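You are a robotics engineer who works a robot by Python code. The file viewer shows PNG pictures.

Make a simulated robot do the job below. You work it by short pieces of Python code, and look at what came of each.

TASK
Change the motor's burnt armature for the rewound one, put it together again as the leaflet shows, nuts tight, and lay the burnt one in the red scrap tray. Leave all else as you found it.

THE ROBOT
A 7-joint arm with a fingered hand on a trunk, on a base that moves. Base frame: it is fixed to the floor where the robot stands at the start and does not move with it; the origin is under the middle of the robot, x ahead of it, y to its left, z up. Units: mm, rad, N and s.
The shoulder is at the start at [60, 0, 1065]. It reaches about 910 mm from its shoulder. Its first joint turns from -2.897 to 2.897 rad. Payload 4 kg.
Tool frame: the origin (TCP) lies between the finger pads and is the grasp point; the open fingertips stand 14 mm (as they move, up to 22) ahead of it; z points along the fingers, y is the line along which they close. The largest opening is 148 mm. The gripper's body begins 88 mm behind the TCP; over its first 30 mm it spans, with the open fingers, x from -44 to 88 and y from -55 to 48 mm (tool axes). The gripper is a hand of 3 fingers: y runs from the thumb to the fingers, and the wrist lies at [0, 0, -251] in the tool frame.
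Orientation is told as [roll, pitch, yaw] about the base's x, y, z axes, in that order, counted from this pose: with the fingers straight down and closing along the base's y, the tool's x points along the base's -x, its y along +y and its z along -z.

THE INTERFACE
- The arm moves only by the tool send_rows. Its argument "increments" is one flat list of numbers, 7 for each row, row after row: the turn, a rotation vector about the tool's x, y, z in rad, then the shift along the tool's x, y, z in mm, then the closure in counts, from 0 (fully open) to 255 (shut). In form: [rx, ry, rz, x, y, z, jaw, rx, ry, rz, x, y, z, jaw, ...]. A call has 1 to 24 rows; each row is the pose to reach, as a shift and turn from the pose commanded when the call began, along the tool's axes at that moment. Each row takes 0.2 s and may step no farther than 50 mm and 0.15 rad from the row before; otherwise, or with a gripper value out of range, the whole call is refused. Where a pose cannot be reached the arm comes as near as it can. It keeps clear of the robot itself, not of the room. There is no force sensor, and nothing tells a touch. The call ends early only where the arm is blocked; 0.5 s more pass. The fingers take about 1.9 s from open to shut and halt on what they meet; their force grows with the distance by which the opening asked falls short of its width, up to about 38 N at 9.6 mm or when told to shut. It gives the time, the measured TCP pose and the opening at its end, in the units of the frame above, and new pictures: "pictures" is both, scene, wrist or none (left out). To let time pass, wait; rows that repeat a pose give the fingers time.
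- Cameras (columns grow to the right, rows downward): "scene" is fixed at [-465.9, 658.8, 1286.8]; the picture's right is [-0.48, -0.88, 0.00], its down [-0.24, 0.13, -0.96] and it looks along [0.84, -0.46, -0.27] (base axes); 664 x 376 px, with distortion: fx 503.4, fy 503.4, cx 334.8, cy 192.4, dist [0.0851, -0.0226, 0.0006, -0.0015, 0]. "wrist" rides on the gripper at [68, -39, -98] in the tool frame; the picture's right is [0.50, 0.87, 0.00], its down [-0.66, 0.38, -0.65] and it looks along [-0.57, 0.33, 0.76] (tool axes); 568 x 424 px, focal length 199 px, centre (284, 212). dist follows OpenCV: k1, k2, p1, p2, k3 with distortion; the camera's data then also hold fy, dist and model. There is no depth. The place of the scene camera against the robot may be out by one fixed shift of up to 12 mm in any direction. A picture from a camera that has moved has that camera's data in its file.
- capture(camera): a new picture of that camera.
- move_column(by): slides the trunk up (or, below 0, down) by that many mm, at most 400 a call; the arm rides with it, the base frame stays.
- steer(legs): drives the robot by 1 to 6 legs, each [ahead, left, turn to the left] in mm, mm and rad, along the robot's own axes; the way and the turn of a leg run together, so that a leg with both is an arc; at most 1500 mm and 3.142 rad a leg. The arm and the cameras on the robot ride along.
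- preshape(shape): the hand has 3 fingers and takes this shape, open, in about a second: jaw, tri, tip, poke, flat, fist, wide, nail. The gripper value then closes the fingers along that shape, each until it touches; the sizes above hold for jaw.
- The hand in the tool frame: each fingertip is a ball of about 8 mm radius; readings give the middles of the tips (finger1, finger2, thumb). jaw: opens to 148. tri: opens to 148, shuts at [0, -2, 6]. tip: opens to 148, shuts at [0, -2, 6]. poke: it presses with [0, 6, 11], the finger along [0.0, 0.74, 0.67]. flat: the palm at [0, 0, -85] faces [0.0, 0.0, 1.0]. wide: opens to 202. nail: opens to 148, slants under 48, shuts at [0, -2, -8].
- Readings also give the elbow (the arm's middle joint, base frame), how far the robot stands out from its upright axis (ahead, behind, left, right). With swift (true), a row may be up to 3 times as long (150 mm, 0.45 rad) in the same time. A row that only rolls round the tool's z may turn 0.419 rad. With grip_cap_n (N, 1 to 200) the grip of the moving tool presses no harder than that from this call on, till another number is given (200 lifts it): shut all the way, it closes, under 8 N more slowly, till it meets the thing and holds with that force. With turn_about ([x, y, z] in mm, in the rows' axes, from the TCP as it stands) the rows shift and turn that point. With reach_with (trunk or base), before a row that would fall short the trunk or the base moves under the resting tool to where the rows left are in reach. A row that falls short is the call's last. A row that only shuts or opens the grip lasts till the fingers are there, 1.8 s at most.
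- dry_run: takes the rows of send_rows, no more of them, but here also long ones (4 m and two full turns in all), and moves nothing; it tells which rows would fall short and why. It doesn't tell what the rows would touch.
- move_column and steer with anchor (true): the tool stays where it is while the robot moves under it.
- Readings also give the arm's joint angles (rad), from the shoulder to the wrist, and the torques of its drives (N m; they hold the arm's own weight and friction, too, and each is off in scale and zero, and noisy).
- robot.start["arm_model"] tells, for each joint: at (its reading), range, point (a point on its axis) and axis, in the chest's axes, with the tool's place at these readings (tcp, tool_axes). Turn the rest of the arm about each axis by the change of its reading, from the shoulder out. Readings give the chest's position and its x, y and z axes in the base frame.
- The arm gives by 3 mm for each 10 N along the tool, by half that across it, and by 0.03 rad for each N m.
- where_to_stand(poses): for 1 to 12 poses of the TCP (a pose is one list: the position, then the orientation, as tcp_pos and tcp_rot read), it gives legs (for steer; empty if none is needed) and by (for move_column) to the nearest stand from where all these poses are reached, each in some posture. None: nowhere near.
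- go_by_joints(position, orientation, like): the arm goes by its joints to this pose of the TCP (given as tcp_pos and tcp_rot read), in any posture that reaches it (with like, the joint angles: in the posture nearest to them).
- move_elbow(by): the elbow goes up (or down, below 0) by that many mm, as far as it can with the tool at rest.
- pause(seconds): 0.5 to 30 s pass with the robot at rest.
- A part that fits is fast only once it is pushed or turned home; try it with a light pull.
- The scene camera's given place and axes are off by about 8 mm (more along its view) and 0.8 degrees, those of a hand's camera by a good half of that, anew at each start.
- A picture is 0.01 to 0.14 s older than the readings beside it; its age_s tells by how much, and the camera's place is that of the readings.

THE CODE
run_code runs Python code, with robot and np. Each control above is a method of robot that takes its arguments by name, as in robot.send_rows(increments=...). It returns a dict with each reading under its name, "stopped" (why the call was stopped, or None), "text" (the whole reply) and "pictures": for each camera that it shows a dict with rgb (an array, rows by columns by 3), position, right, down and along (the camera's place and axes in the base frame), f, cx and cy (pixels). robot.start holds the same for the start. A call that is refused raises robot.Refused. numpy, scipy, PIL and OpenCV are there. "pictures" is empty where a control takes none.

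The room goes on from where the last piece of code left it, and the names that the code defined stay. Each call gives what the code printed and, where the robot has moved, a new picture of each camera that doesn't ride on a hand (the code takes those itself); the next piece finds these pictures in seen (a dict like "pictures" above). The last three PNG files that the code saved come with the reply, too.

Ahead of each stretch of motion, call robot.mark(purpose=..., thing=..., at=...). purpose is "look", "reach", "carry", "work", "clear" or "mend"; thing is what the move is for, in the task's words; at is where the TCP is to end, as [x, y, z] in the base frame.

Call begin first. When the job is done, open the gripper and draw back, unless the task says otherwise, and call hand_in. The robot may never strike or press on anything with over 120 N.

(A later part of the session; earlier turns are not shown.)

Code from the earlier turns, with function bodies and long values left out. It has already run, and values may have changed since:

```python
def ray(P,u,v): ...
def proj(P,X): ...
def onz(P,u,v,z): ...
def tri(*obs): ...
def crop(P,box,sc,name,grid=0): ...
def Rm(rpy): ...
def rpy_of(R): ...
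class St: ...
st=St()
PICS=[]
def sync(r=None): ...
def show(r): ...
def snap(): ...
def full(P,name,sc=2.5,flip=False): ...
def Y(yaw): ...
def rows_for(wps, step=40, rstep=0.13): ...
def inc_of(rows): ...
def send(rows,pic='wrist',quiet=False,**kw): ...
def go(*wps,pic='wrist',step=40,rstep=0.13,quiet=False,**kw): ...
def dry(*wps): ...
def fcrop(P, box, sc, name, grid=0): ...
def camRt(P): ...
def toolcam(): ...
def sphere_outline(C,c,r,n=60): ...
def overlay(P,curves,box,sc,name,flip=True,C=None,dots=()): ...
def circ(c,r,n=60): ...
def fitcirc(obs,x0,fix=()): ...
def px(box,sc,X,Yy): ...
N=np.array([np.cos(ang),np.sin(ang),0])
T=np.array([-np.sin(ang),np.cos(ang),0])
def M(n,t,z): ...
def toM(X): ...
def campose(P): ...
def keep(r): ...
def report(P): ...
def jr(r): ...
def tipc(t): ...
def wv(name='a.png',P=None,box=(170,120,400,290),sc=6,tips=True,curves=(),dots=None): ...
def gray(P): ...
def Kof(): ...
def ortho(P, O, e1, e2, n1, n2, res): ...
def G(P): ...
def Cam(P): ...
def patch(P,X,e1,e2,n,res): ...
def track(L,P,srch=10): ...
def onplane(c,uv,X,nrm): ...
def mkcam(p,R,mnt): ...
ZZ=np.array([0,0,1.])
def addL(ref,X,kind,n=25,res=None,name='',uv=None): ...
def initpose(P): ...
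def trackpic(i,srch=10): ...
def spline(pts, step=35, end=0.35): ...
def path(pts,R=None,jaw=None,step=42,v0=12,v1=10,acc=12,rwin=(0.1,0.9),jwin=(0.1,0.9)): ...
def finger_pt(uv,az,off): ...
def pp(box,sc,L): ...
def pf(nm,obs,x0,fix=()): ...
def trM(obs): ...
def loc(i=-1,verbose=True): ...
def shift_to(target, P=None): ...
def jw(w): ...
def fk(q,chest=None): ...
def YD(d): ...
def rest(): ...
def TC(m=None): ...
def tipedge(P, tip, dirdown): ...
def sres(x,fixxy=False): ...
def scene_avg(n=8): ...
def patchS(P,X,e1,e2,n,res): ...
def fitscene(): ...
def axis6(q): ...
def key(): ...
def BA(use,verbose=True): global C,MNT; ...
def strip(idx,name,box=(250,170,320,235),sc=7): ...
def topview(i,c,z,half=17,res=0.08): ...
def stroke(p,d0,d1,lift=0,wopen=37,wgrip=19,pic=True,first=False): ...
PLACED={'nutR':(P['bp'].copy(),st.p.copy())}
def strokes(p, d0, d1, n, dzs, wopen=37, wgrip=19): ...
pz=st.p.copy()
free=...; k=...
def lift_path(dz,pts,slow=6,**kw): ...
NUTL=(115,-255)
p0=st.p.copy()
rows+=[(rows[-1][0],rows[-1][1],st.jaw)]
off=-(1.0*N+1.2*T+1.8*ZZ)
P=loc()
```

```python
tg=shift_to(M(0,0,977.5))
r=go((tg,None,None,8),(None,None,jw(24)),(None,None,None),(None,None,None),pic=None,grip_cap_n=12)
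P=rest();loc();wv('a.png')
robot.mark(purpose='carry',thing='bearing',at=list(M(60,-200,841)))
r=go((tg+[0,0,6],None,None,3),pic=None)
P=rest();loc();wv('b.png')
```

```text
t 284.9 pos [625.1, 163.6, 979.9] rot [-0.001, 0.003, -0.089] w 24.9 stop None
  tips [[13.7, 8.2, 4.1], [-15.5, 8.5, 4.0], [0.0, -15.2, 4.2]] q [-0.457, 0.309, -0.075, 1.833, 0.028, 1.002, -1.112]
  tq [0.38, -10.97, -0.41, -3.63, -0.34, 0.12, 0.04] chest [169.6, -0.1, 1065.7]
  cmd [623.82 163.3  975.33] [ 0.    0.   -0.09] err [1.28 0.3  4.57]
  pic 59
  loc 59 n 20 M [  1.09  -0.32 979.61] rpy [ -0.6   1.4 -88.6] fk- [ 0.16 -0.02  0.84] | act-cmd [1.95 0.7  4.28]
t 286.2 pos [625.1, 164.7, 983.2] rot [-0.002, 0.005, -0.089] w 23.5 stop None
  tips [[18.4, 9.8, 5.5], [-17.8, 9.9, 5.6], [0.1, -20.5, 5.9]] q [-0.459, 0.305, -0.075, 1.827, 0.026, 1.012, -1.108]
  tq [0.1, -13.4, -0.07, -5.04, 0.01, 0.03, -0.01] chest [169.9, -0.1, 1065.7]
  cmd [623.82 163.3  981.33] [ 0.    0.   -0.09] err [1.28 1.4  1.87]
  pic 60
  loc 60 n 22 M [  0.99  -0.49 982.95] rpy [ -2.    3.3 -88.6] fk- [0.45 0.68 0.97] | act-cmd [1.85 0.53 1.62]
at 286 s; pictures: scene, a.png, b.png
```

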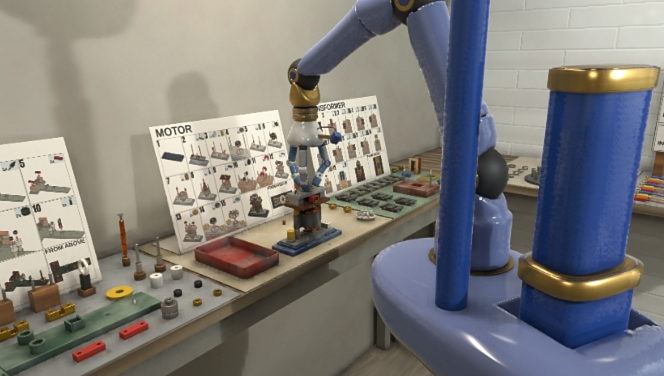

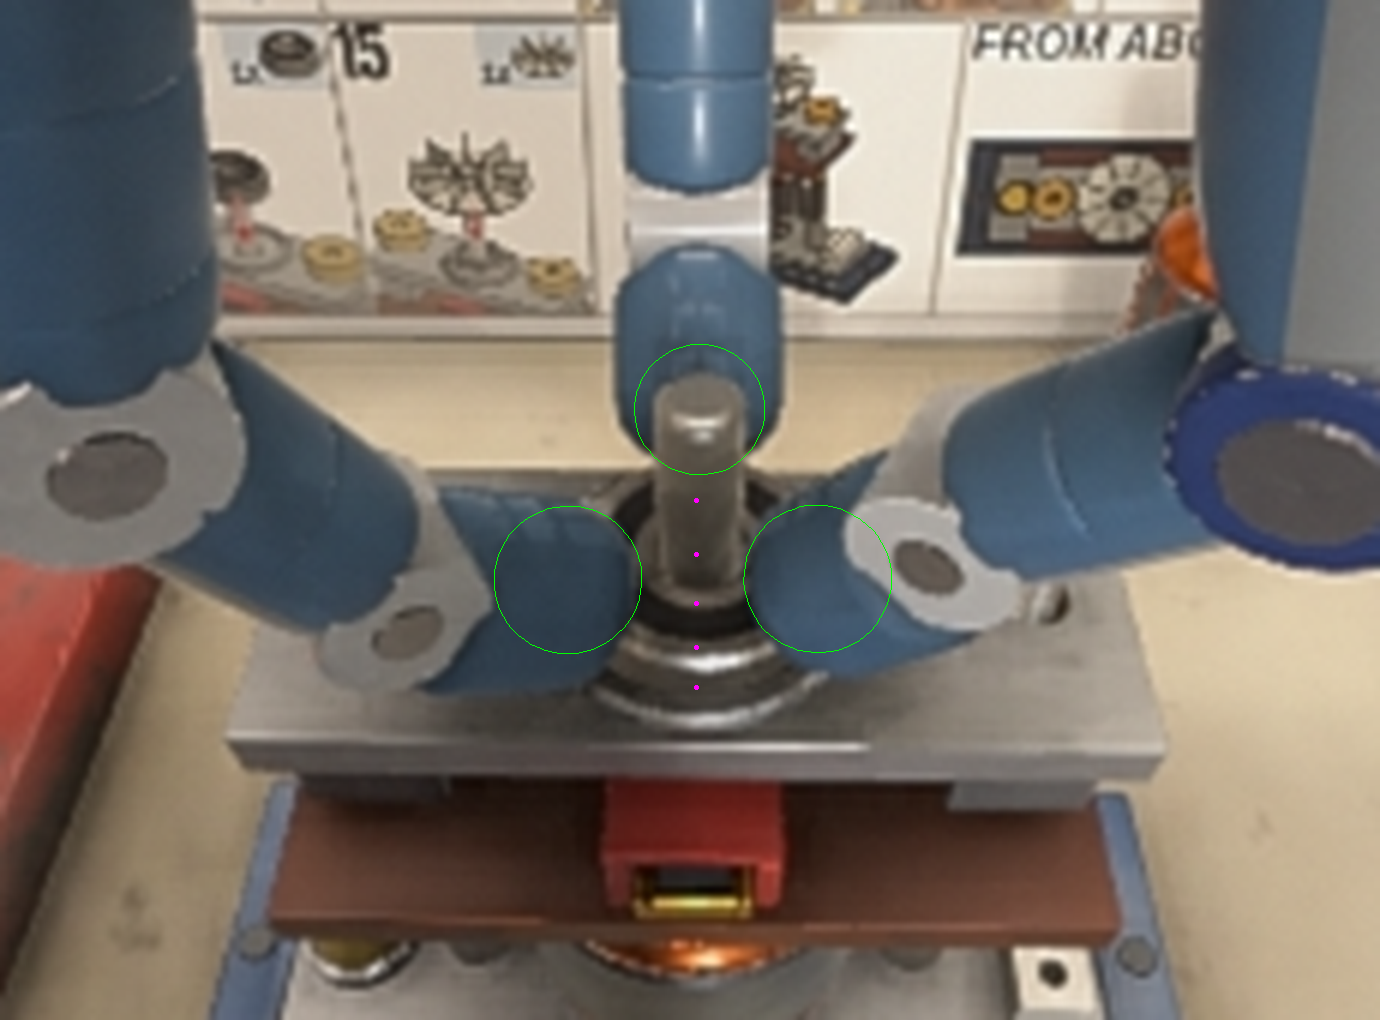

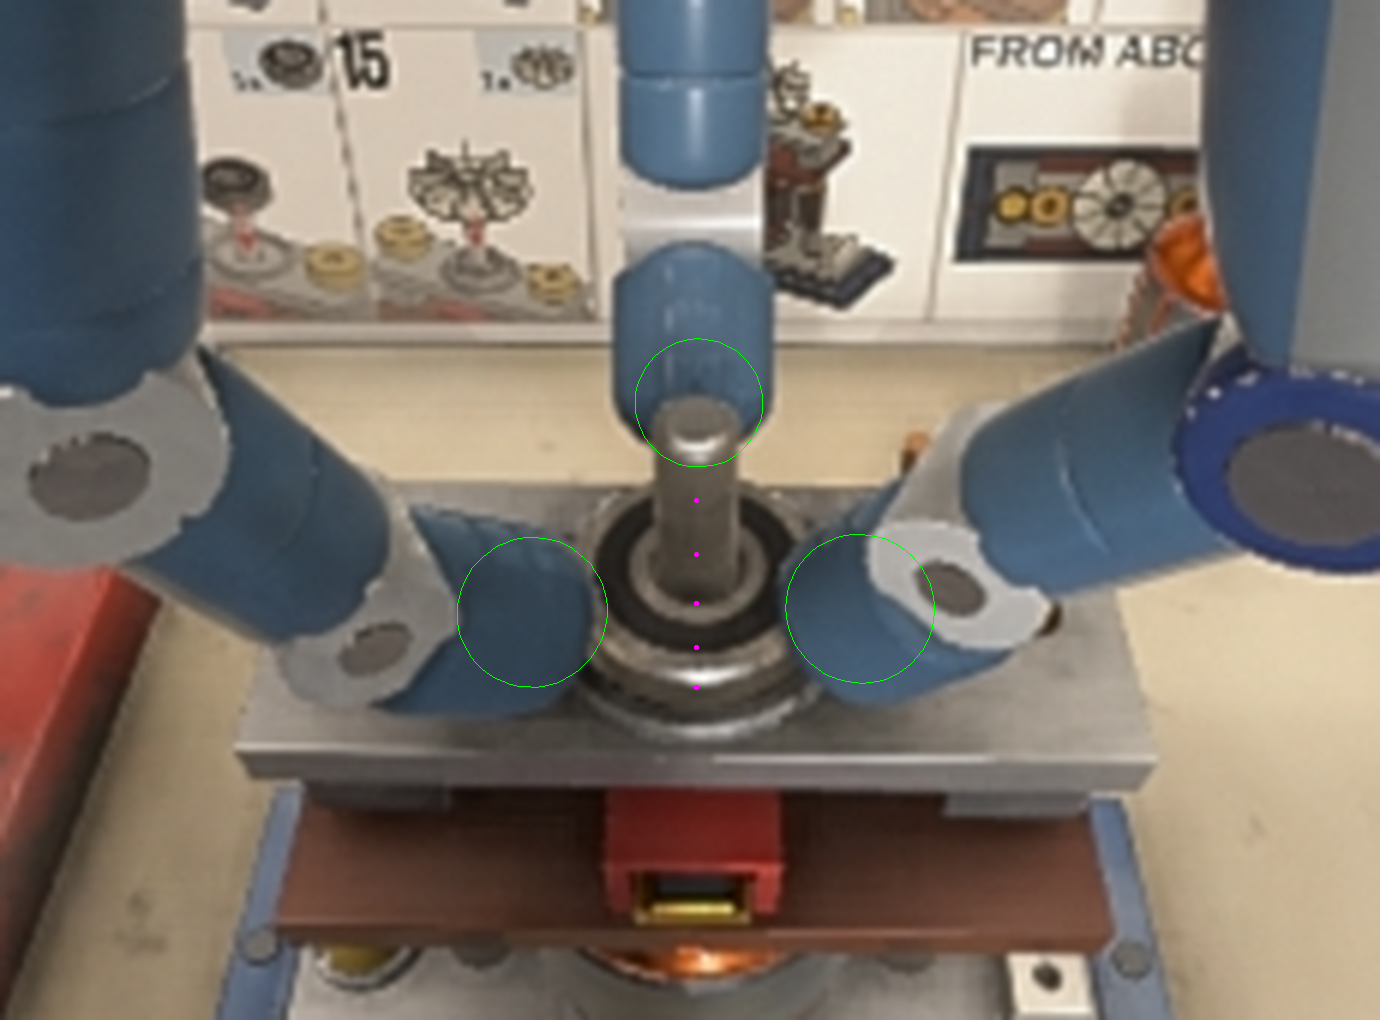

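```python
robot.mark(purpose='mend',thing='bearing',at=list(M(0,0,964)))
r=go((st.p+[0,0,8]-0.7*N,None,jw(40)),pic=None,quiet=True)
r=robot.preshape(shape='nail');keep(r);st.jaw=0
r=go((None,None,jw(42)),(None,None,None),(st.p+[0,0,-27],None,None,9),pic=None)
P=rest();loc();wv('a.png')
```

```text
t 291.3 pos [624.8, 163.4, 962.0] rot [-0.002, 0.005, -0.089] w 40.4 stop None
  tips [[24.6, 13.8, -8.2], [-25.7, 13.7, -8.1], [-0.3, -29.1, -7.7]] q [-0.452, 0.33, -0.07, 1.862, 0.028, 0.955, -1.112]
  tq [-0.26, -14.22, 0.06, -4.87, -0.11, 0.11, 0.03] chest [169.9, -0.1, 1065.7]
  cmd [623.19 163.   962.33] [ 0.    0.   -0.09] err [ 1.61  0.4  -0.33]
  pic 61
  loc 61 n 19 M [ -0.54  -1.1  962.41] rpy [ -2.7   3.9 -89.4] fk- [-0.07  0.38  0.67] | act-cmd [ 1.02 -0.08  0.08]
at 291 s; pictures: scene, a.png
```

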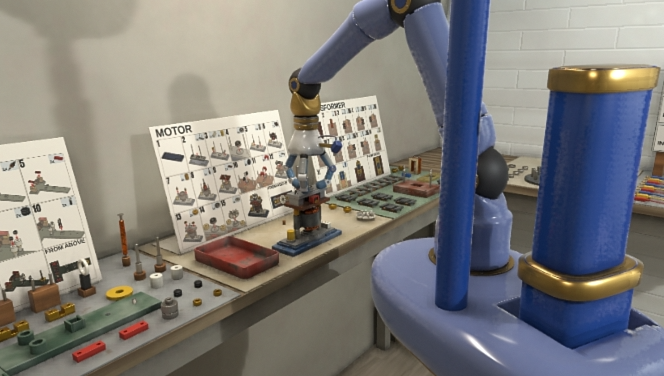

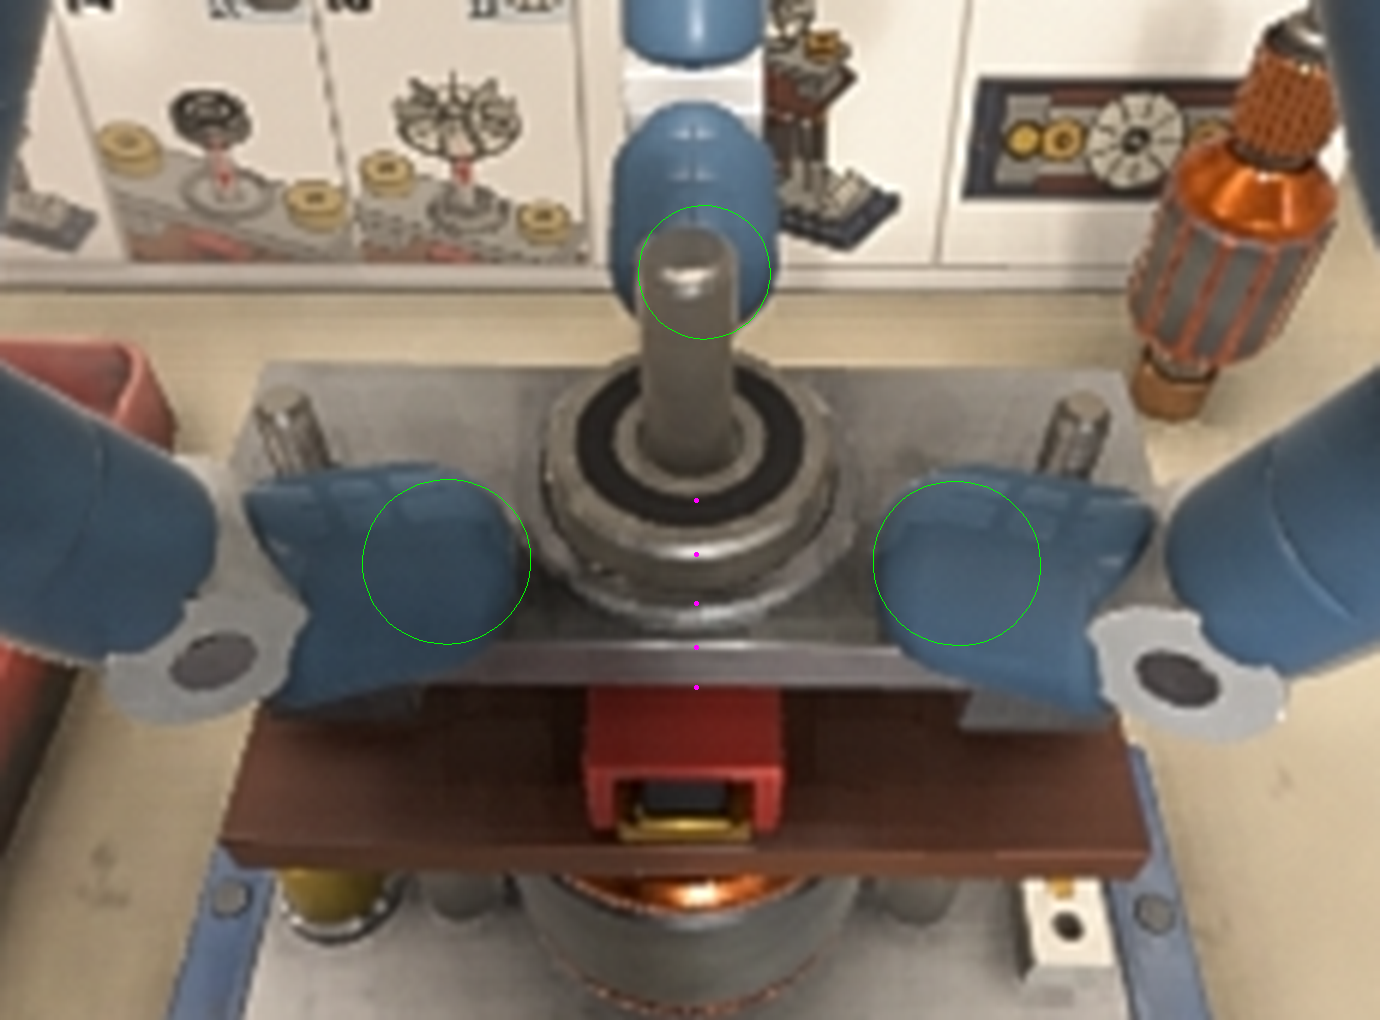

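```python
robot.mark(purpose='reach',thing='bearing',at=list(M(0,0,966)))
tg=shift_to(M(0,0,965.6))
r=go((tg,None,None),(None,None,jw(20)),(None,None,None),(None,None,None),(None,None,None),pic=None,grip_cap_n=7)
P=rest();loc();wv('a.png')
```

```text
t 293.1 pos [624.3, 164.7, 965.8] rot [-0.002, 0.005, -0.089] w 25.4 stop None
  tips [[16.8, 8.6, -8.4], [-17.0, 9.9, -8.4], [0.0, -21.4, -8.9]] q [-0.454, 0.326, -0.07, 1.855, 0.026, 0.963, -1.108]
  tq [0.3, -13.56, -0.38, -4.52, -0.12, 0.34, 0.0] chest [169.9, -0.0, 1065.7]
  cmd [623.22 164.23 965.52] [ 0.    0.   -0.09] err [1.08 0.47 0.28]
  pic 62
  loc 62 n 19 M [  0.29   0.07 965.98] rpy [ -2.1   3.  -89. ] fk- [ 0.35 -0.31  0.8 ] | act-cmd [ 1.3  -0.01  0.46]
at 293 s; pictures: scene, a.png
```

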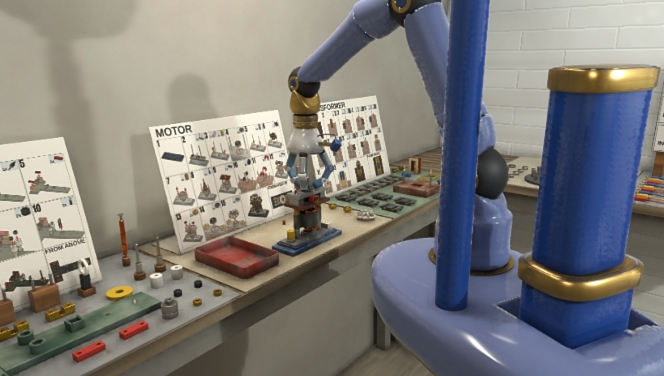

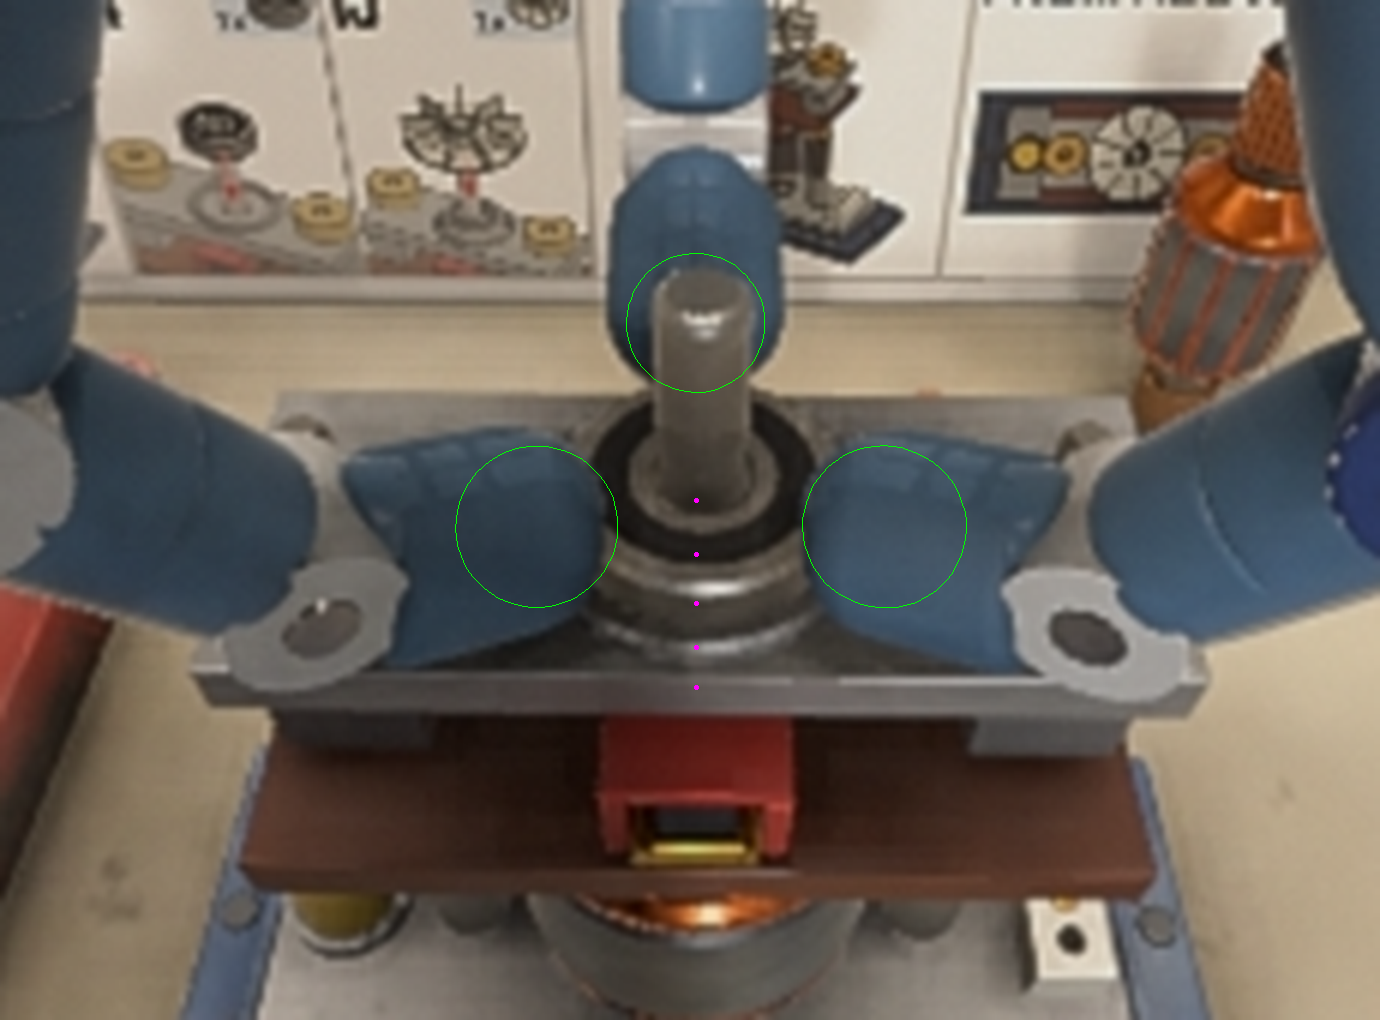

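```python
robot.mark(purpose='carry',thing='bearing',at=list(M(60,-200,828)))
r=go((st.p+[0,0,6],None,None,3),pic=None)
P=rest();loc();wv('a.png')
```

```text
t 293.9 pos [623.7, 165.2, 972.1] rot [-0.002, 0.005, -0.089] w 25.3 stop None
  tips [[16.8, 8.6, -8.4], [-16.9, 9.7, -8.3], [0.0, -21.4, -8.9]] q [-0.454, 0.318, -0.068, 1.848, 0.024, 0.981, -1.107]
  tq [0.2, -13.24, -0.13, -5.35, 0.0, 0.13, 0.0] chest [169.9, -0.1, 1065.7]
  cmd [623.22 164.23 971.52] [ 0.    0.   -0.09] err [0.48 0.97 0.58]
  pic 63
  loc 63 n 20 M [ -0.18   0.66 972.11] rpy [ -2.4   4.2 -88.6] fk- [-0.09 -0.24  0.09] | act-cmd [0.84 0.57 0.59]
at 294 s; pictures: scene, a.png
```

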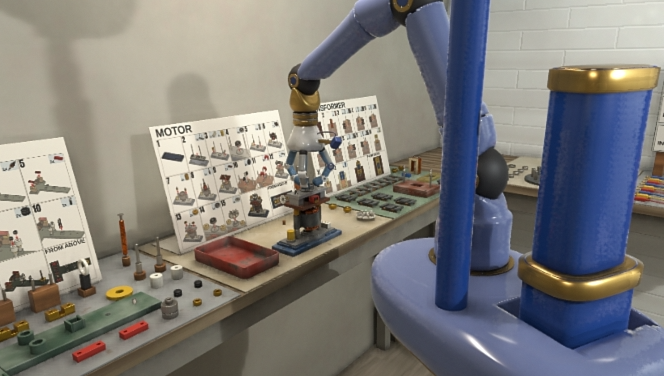

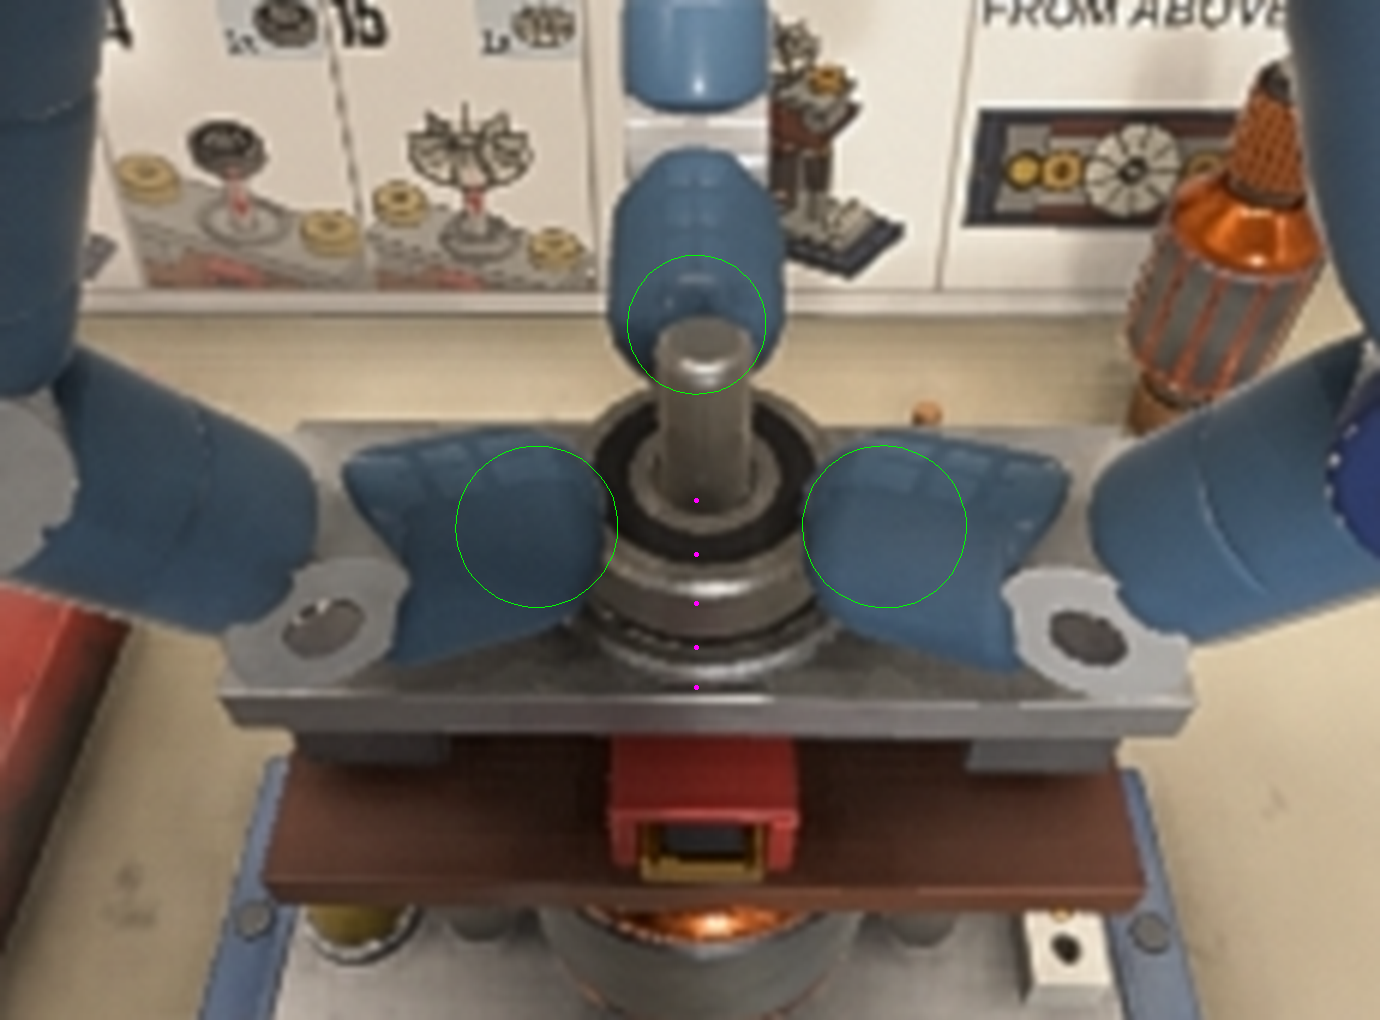

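```python
BRG=(68,-195)
p0=st.p.copy()
rows=lift_path(32,[p0+[0,0,55],M(35,-110,1015),M(*BRG,920),M(*BRG,835)],slow=8,v0=10,v1=6,step=36)
r=send(rows,pic=None);P=rest();loc();wv('a.png')
```

```text
t 297.6 pos [767.8, 19.3, 834.1] rot [-0.002, 0.005, -0.089] w 25.0 stop None
  tips [[16.8, 8.6, -8.4], [-17.1, 9.7, -8.6], [0.0, -21.4, -8.9]] q [-0.113, 0.82, -0.117, 1.464, 0.11, 0.867, -1.52]
  tq [0.01, -20.46, -0.51, -4.39, -0.03, -0.05, 0.06] chest [169.9, -0.1, 1065.5]
  cmd [767.44  15.84 835.  ] [ 0.    0.   -0.09] err [ 0.36  3.46 -0.9 ]
  pic 64
  loc 64 n 2 M [  69.94 -192.18  834.13] rpy [ -2.    4.6 -89.2] fk- [ 0.17 -0.21  1.14] | act-cmd [ 1.94  2.82 -0.87]
at 298 s; pictures: scene, a.png
```

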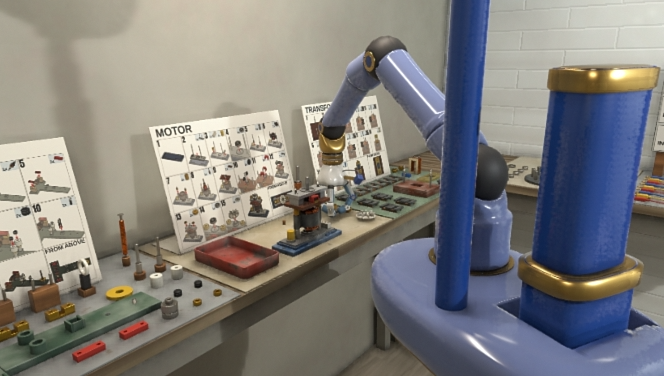

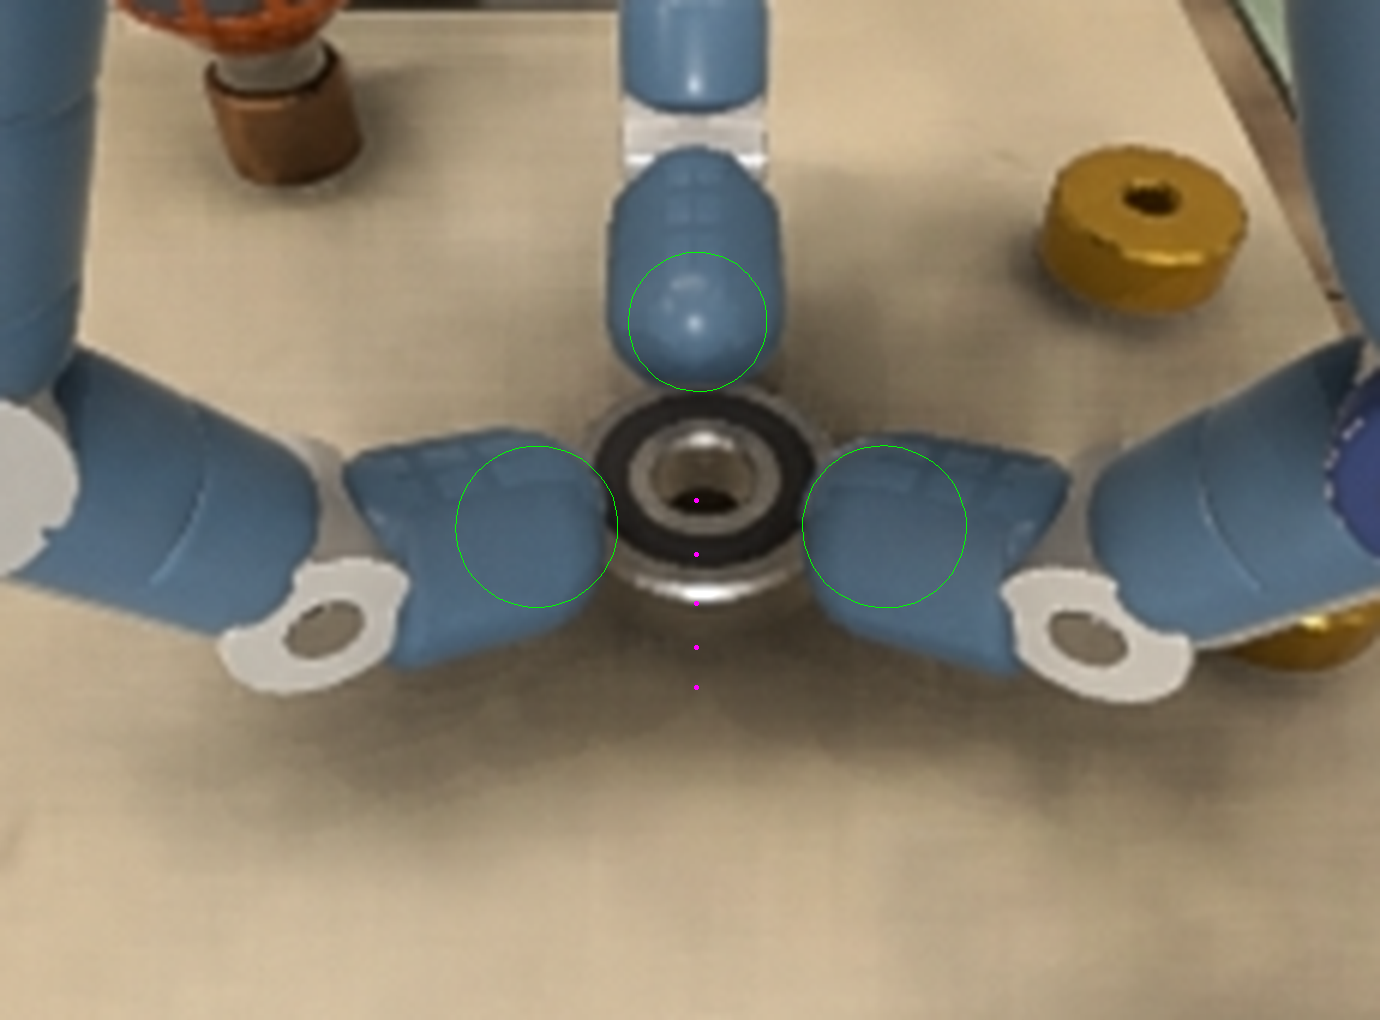

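```python
r=go((st.p-[0,0,3.8],None,None),(None,None,jw(43)),pic=None)
P=rest();loc();wv('a.png');PLACED['brg']=(P['bp'].copy(),st.p.copy())
robot.mark(purpose='reach',thing='bridge',at=list(M(0,0,962)))
off=-(1.0*N+0.4*T+0.5*ZZ)
r=send(path([st.p+[0,0,60],M(45,-140,1005),M(0,0,1020)+off,M(0,0,975)+off]))
P=loc();wv('b.png')
```

```text
t 298.8 pos [769.1, 19.1, 830.6] rot [-0.002, 0.005, -0.089] w 45.7 stop None
  tips [[24.9, 15.6, -8.6], [-25.4, 14.8, -7.7], [0.2, -28.6, -8.3]] q [-0.112, 0.827, -0.115, 1.463, 0.11, 0.86, -1.522]
  tq [0.13, -20.15, -0.36, -4.66, -0.03, 0.02, -0.01] chest [170.0, -0.1, 1065.5]
  cmd [767.44  15.84 831.2 ] [ 0.    0.   -0.09] err [ 1.66  3.26 -0.6 ]
  pic 65
  loc 65 n 2 M [  70.51 -192.56  830.87] rpy [ -1.6   2.9 -88.5] fk- [0.22 0.23 0.83] | act-cmd [ 2.51  2.44 -0.33]
  pic 66
t 301.4 pos [624.1, 165.4, 975.9] rot [-0.003, 0.004, -0.088] w 46.2 stop None
  tips [[24.9, 15.6, -8.6], [-25.4, 14.8, -7.7], [0.2, -28.6, -8.3]] q [-0.454, 0.311, -0.066, 1.843, 0.023, 0.993, -1.105]
  tq [0.34, -14.0, 0.09, -4.74, 0.01, 0.04, -0.03] chest [170.0, -0.1, 1065.5]
  cmd [623.44 163.8  974.5 ] [ 0.    0.   -0.09] err [0.66 1.6  1.4 ]
  loc 66 n 23 M [ -0.46   0.54 976.3 ] rpy [ -3.5   3.5 -88.6] fk- [-0.16  0.67  0.12] | act-cmd [0.54 0.94 1.8 ]
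at 301 s; pictures: scene, a.png, b.png
```

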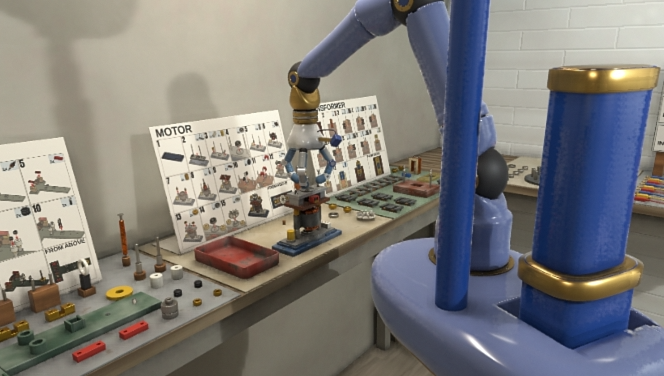

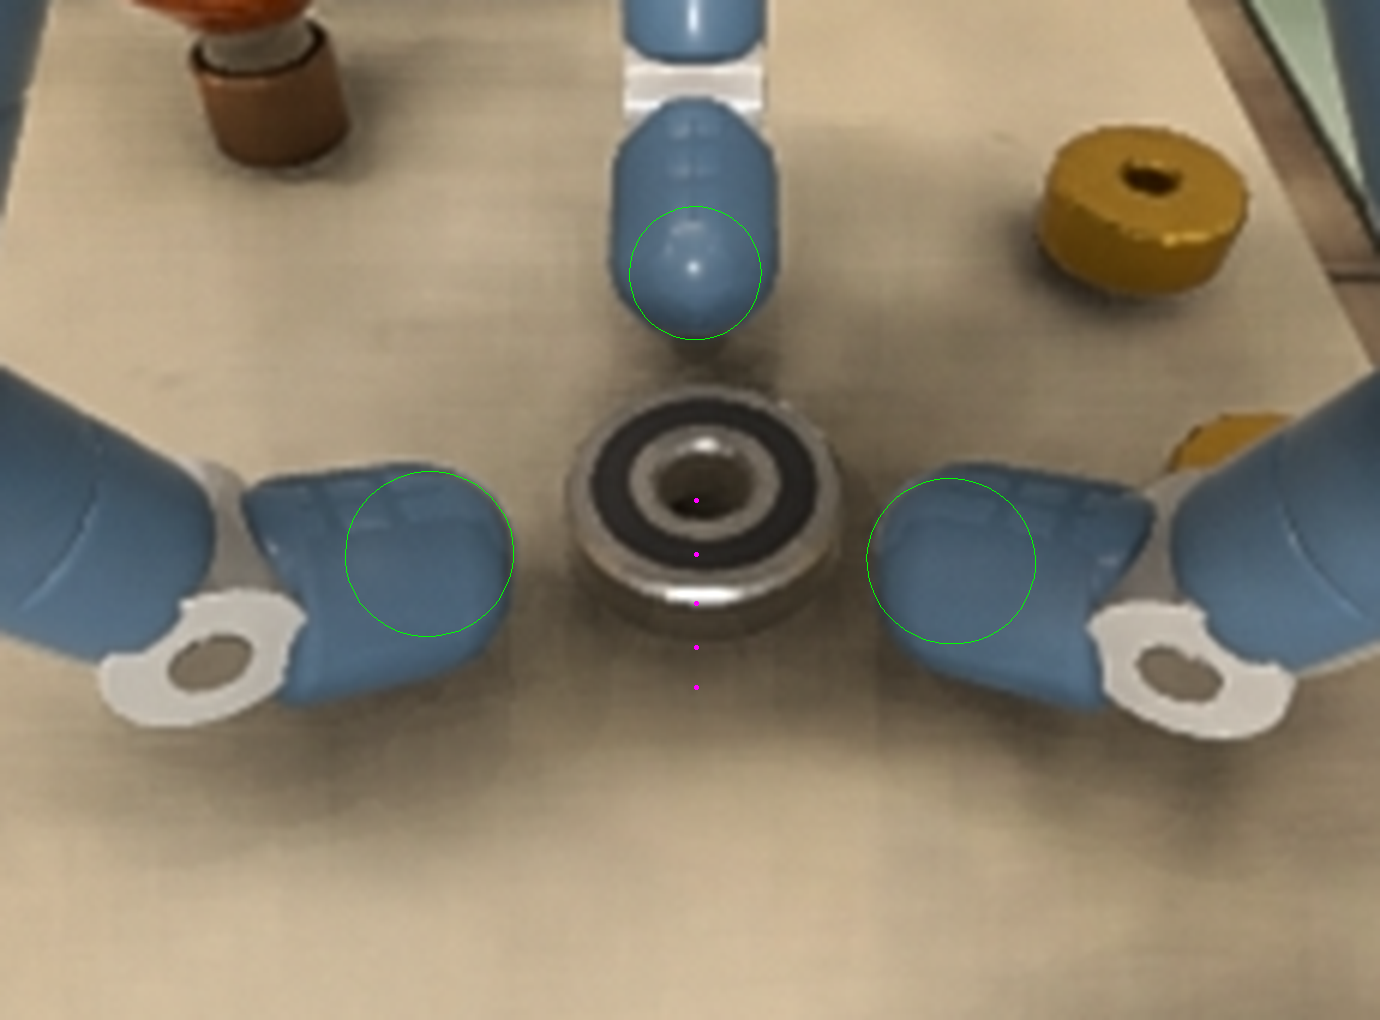

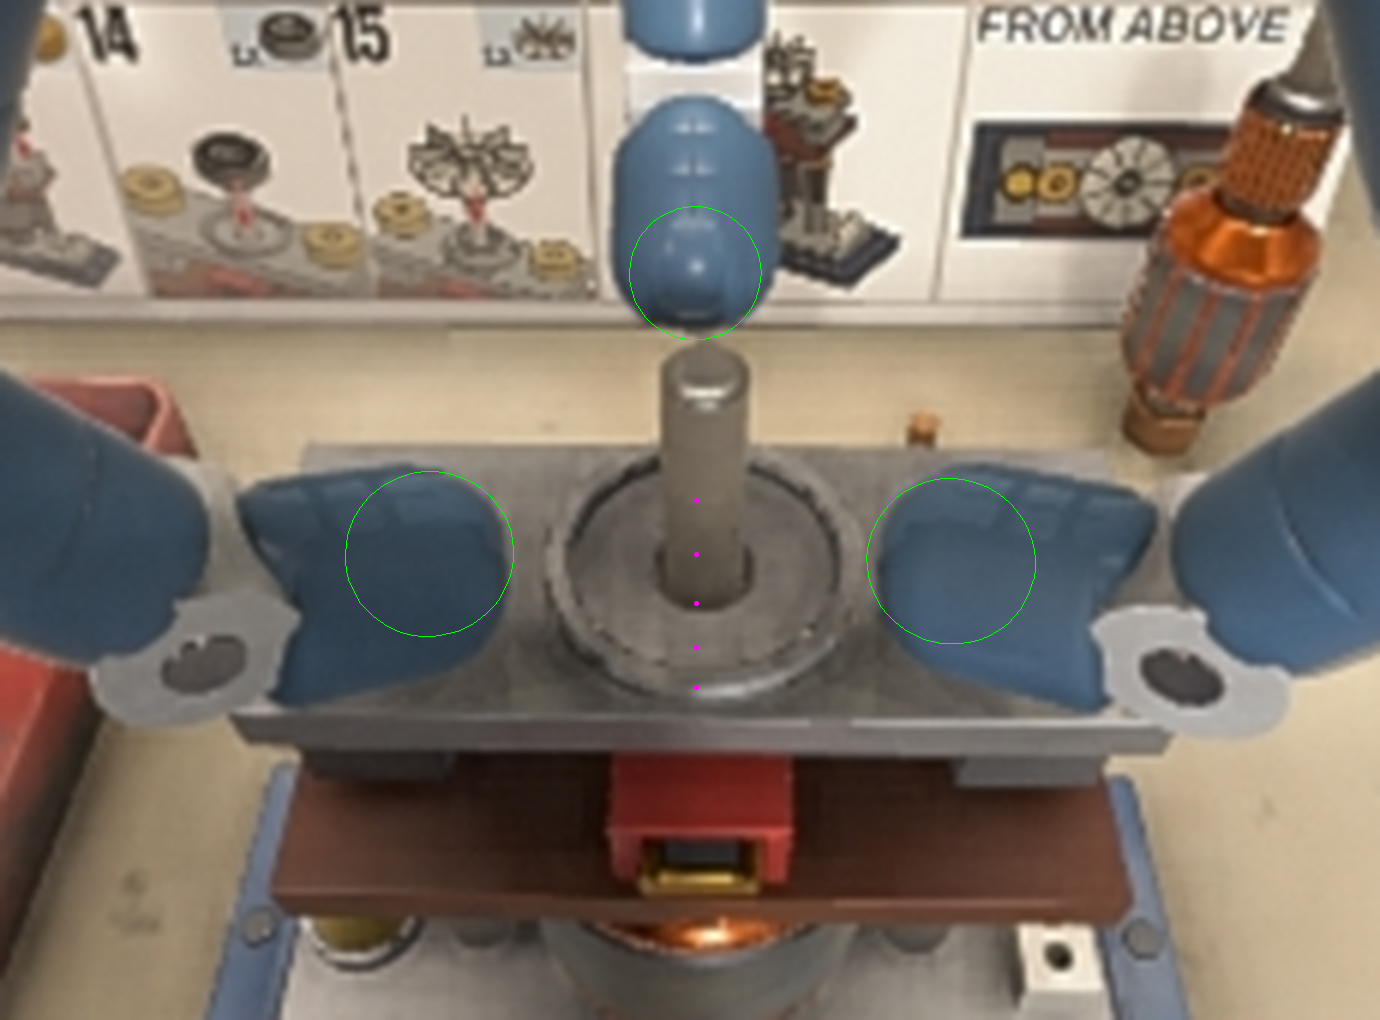

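```python
tg=shift_to(M(0,0,961.6))+[0,0,0.5]
r=go((tg,None,None,8),(None,None,jw(26)),(None,None,None),(None,None,None),(None,None,None),pic=None,grip_cap_n=10)
P=rest();loc();wv('a.png')
robot.mark(purpose='carry',thing='bridge',at=list(M(-15,-150,855)))
r=go((st.p+[0,0,6],None,None,3),pic=None)
P=rest();loc();wv('b.png')
```

```text
t 303.9 pos [625.2, 164.2, 960.9] rot [-0.001, 0.003, -0.088] w 31.6 stop None
  tips [[21.5, 11.2, -7.5], [-20.0, 12.4, -7.7], [0.3, -24.0, -9.2]] q [-0.45, 0.333, -0.065, 1.861, 0.026, 0.951, -1.108]
  tq [0.42, -13.72, -0.34, -4.42, -0.11, 0.42, 0.03] chest [170.0, -0.0, 1065.5]
  cmd [624.08 163.51 960.3 ] [ 0.    0.   -0.09] err [1.12 0.69 0.6 ]
  pic 67
  loc 67 n 18 M [  0.79  -0.16 961.24] rpy [ -2.4   2.2 -89.1] fk- [-0.29  0.28  0.6 ] | act-cmd [1.32 0.78 0.94]
t 304.8 pos [625.7, 165.5, 967.6] rot [-0.001, 0.004, -0.088] w 31.6 stop None
  tips [[19.6, 10.9, -7.7], [-19.7, 11.4, -7.7], [0.3, -24.0, -9.2]] q [-0.45, 0.326, -0.065, 1.85, 0.024, 0.969, -1.107]
  tq [0.2, -13.93, -0.01, -5.53, -0.03, 0.17, 0.07] chest [170.0, -0.1, 1065.5]
  cmd [624.08 163.51 966.3 ] [ 0.    0.   -0.09] err [1.62 1.99 1.3 ]
  pic 68
  loc 68 n 19 M [  1.15  -0.2  967.55] rpy [ -1.9   3.4 -88.9] fk- [-0.    0.06  0.43] | act-cmd [1.68 0.73 1.25]
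at 305 s; pictures: scene, a.png, b.png
```

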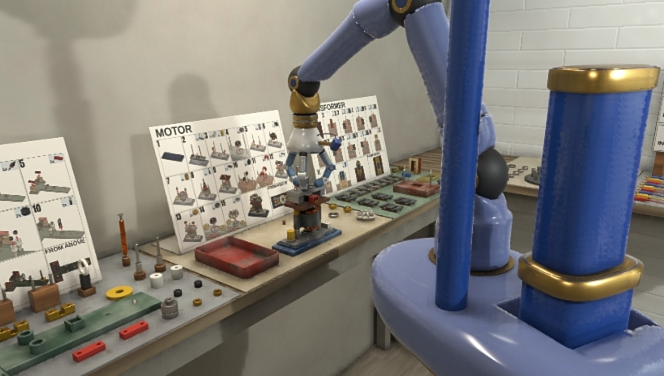

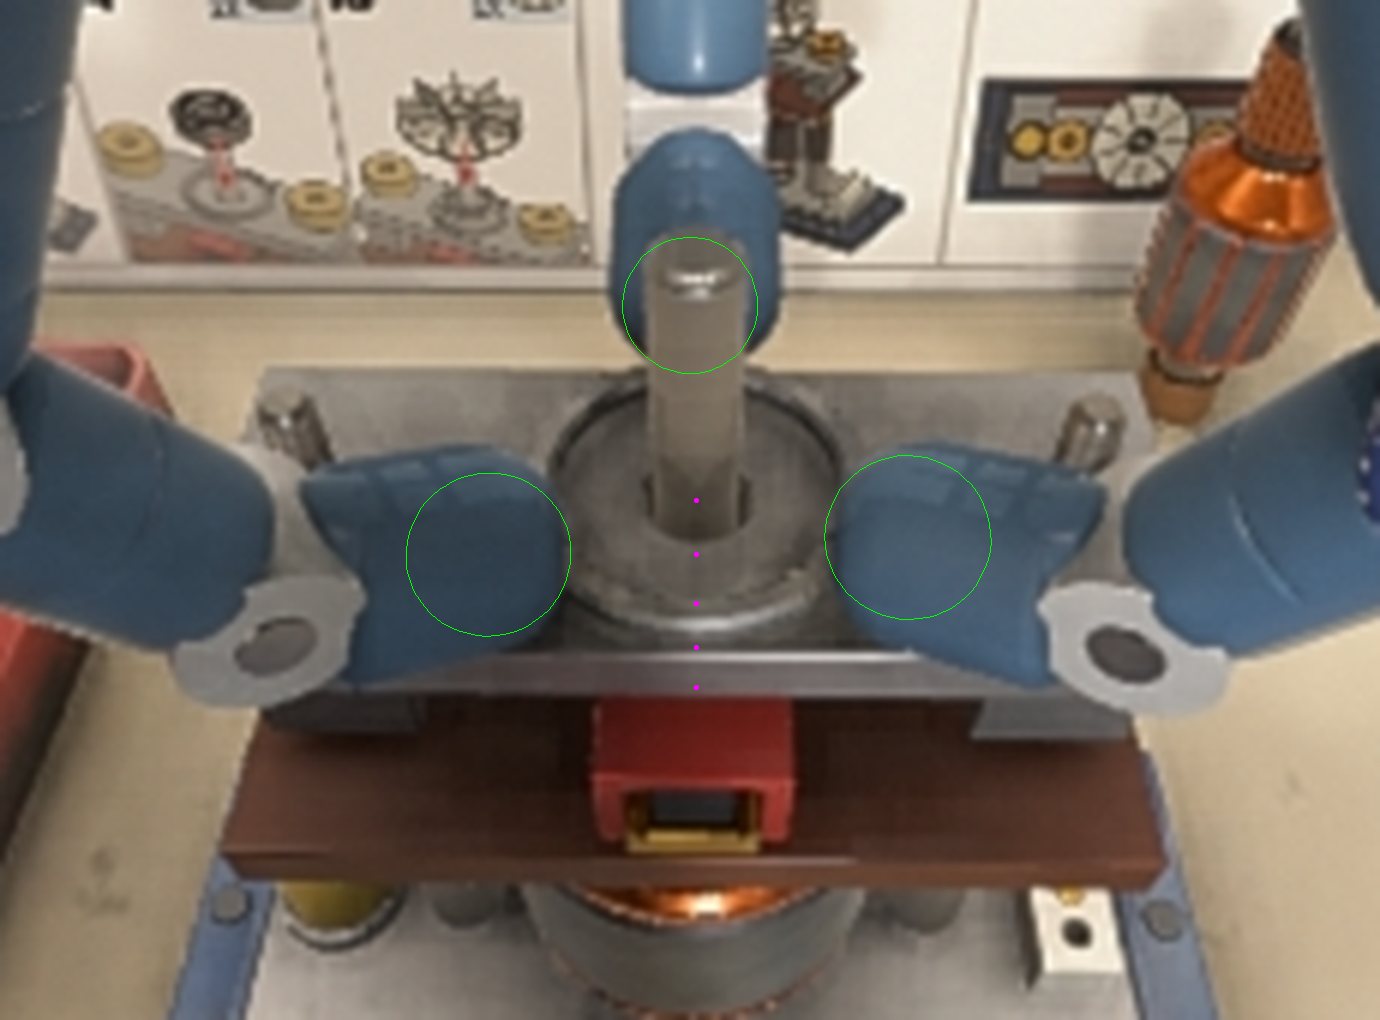

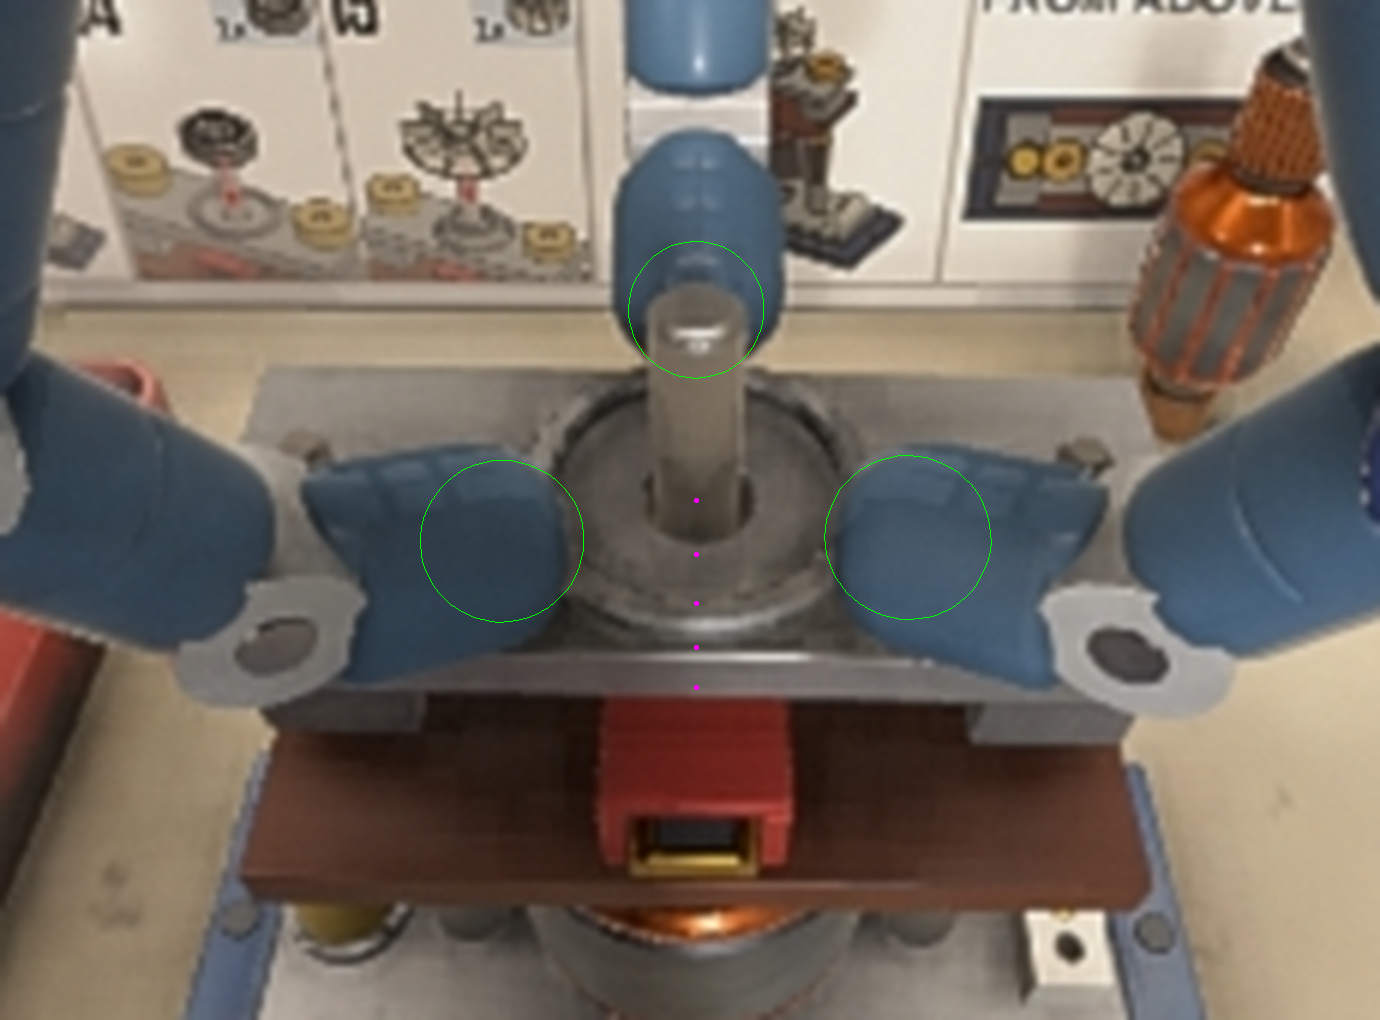

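```python
BRI=(118,-15)
robot.mark(purpose='carry',thing='bridge',at=list(M(*BRI,855)))
PLACED['bridge_grip']=(PICS[67]['bp'].copy(),PICS[67]['bR'].copy())
p0=st.p-0.7*N
rows=rows_for([(p0+[0,0,40],None,None,8)]);ps=st.p.copy();st.p=rows[-1][0]
rows+=path([p0+[0,0,75],M(105,-12,1040),M(*BRI,990),M(*BRI,860)],R=YD(-90),v0=9,v1=6,step=30,rwin=(0.13,0.7));st.p=ps
r=send(rows,pic=None);P=rest();loc();wv('a.png');full(P,'b.png',flip=True)
```

```text
t 311.2 pos [739.1, 201.7, 860.7] rot [0.002, 0.0, -1.662] w 31.6 stop None
  tips [[20.6, 11.5, -8.3], [-19.7, 11.8, -8.1], [0.0, -23.7, -9.2]] q [-0.571, 0.815, -0.304, 1.419, 0.271, 0.948, 0.291]
  tq [-0.01, -21.06, -1.05, -4.65, 0.02, -0.03, -0.02] chest [170.3, 0.1, 1066.1]
  cmd [737.65 200.26 860.  ] [ 0.    0.   -1.66] err [1.45 1.44 0.7 ]
  pic 69
  loc 69 n 2 M [119.54 -14.19 860.67] rpy [    1.4     0.3 -1663.5] fk- [-0.55  0.11  0.13] | act-cmd [1.54 0.81 0.67]
at 311 s; pictures: scene, a.png, b.png
```

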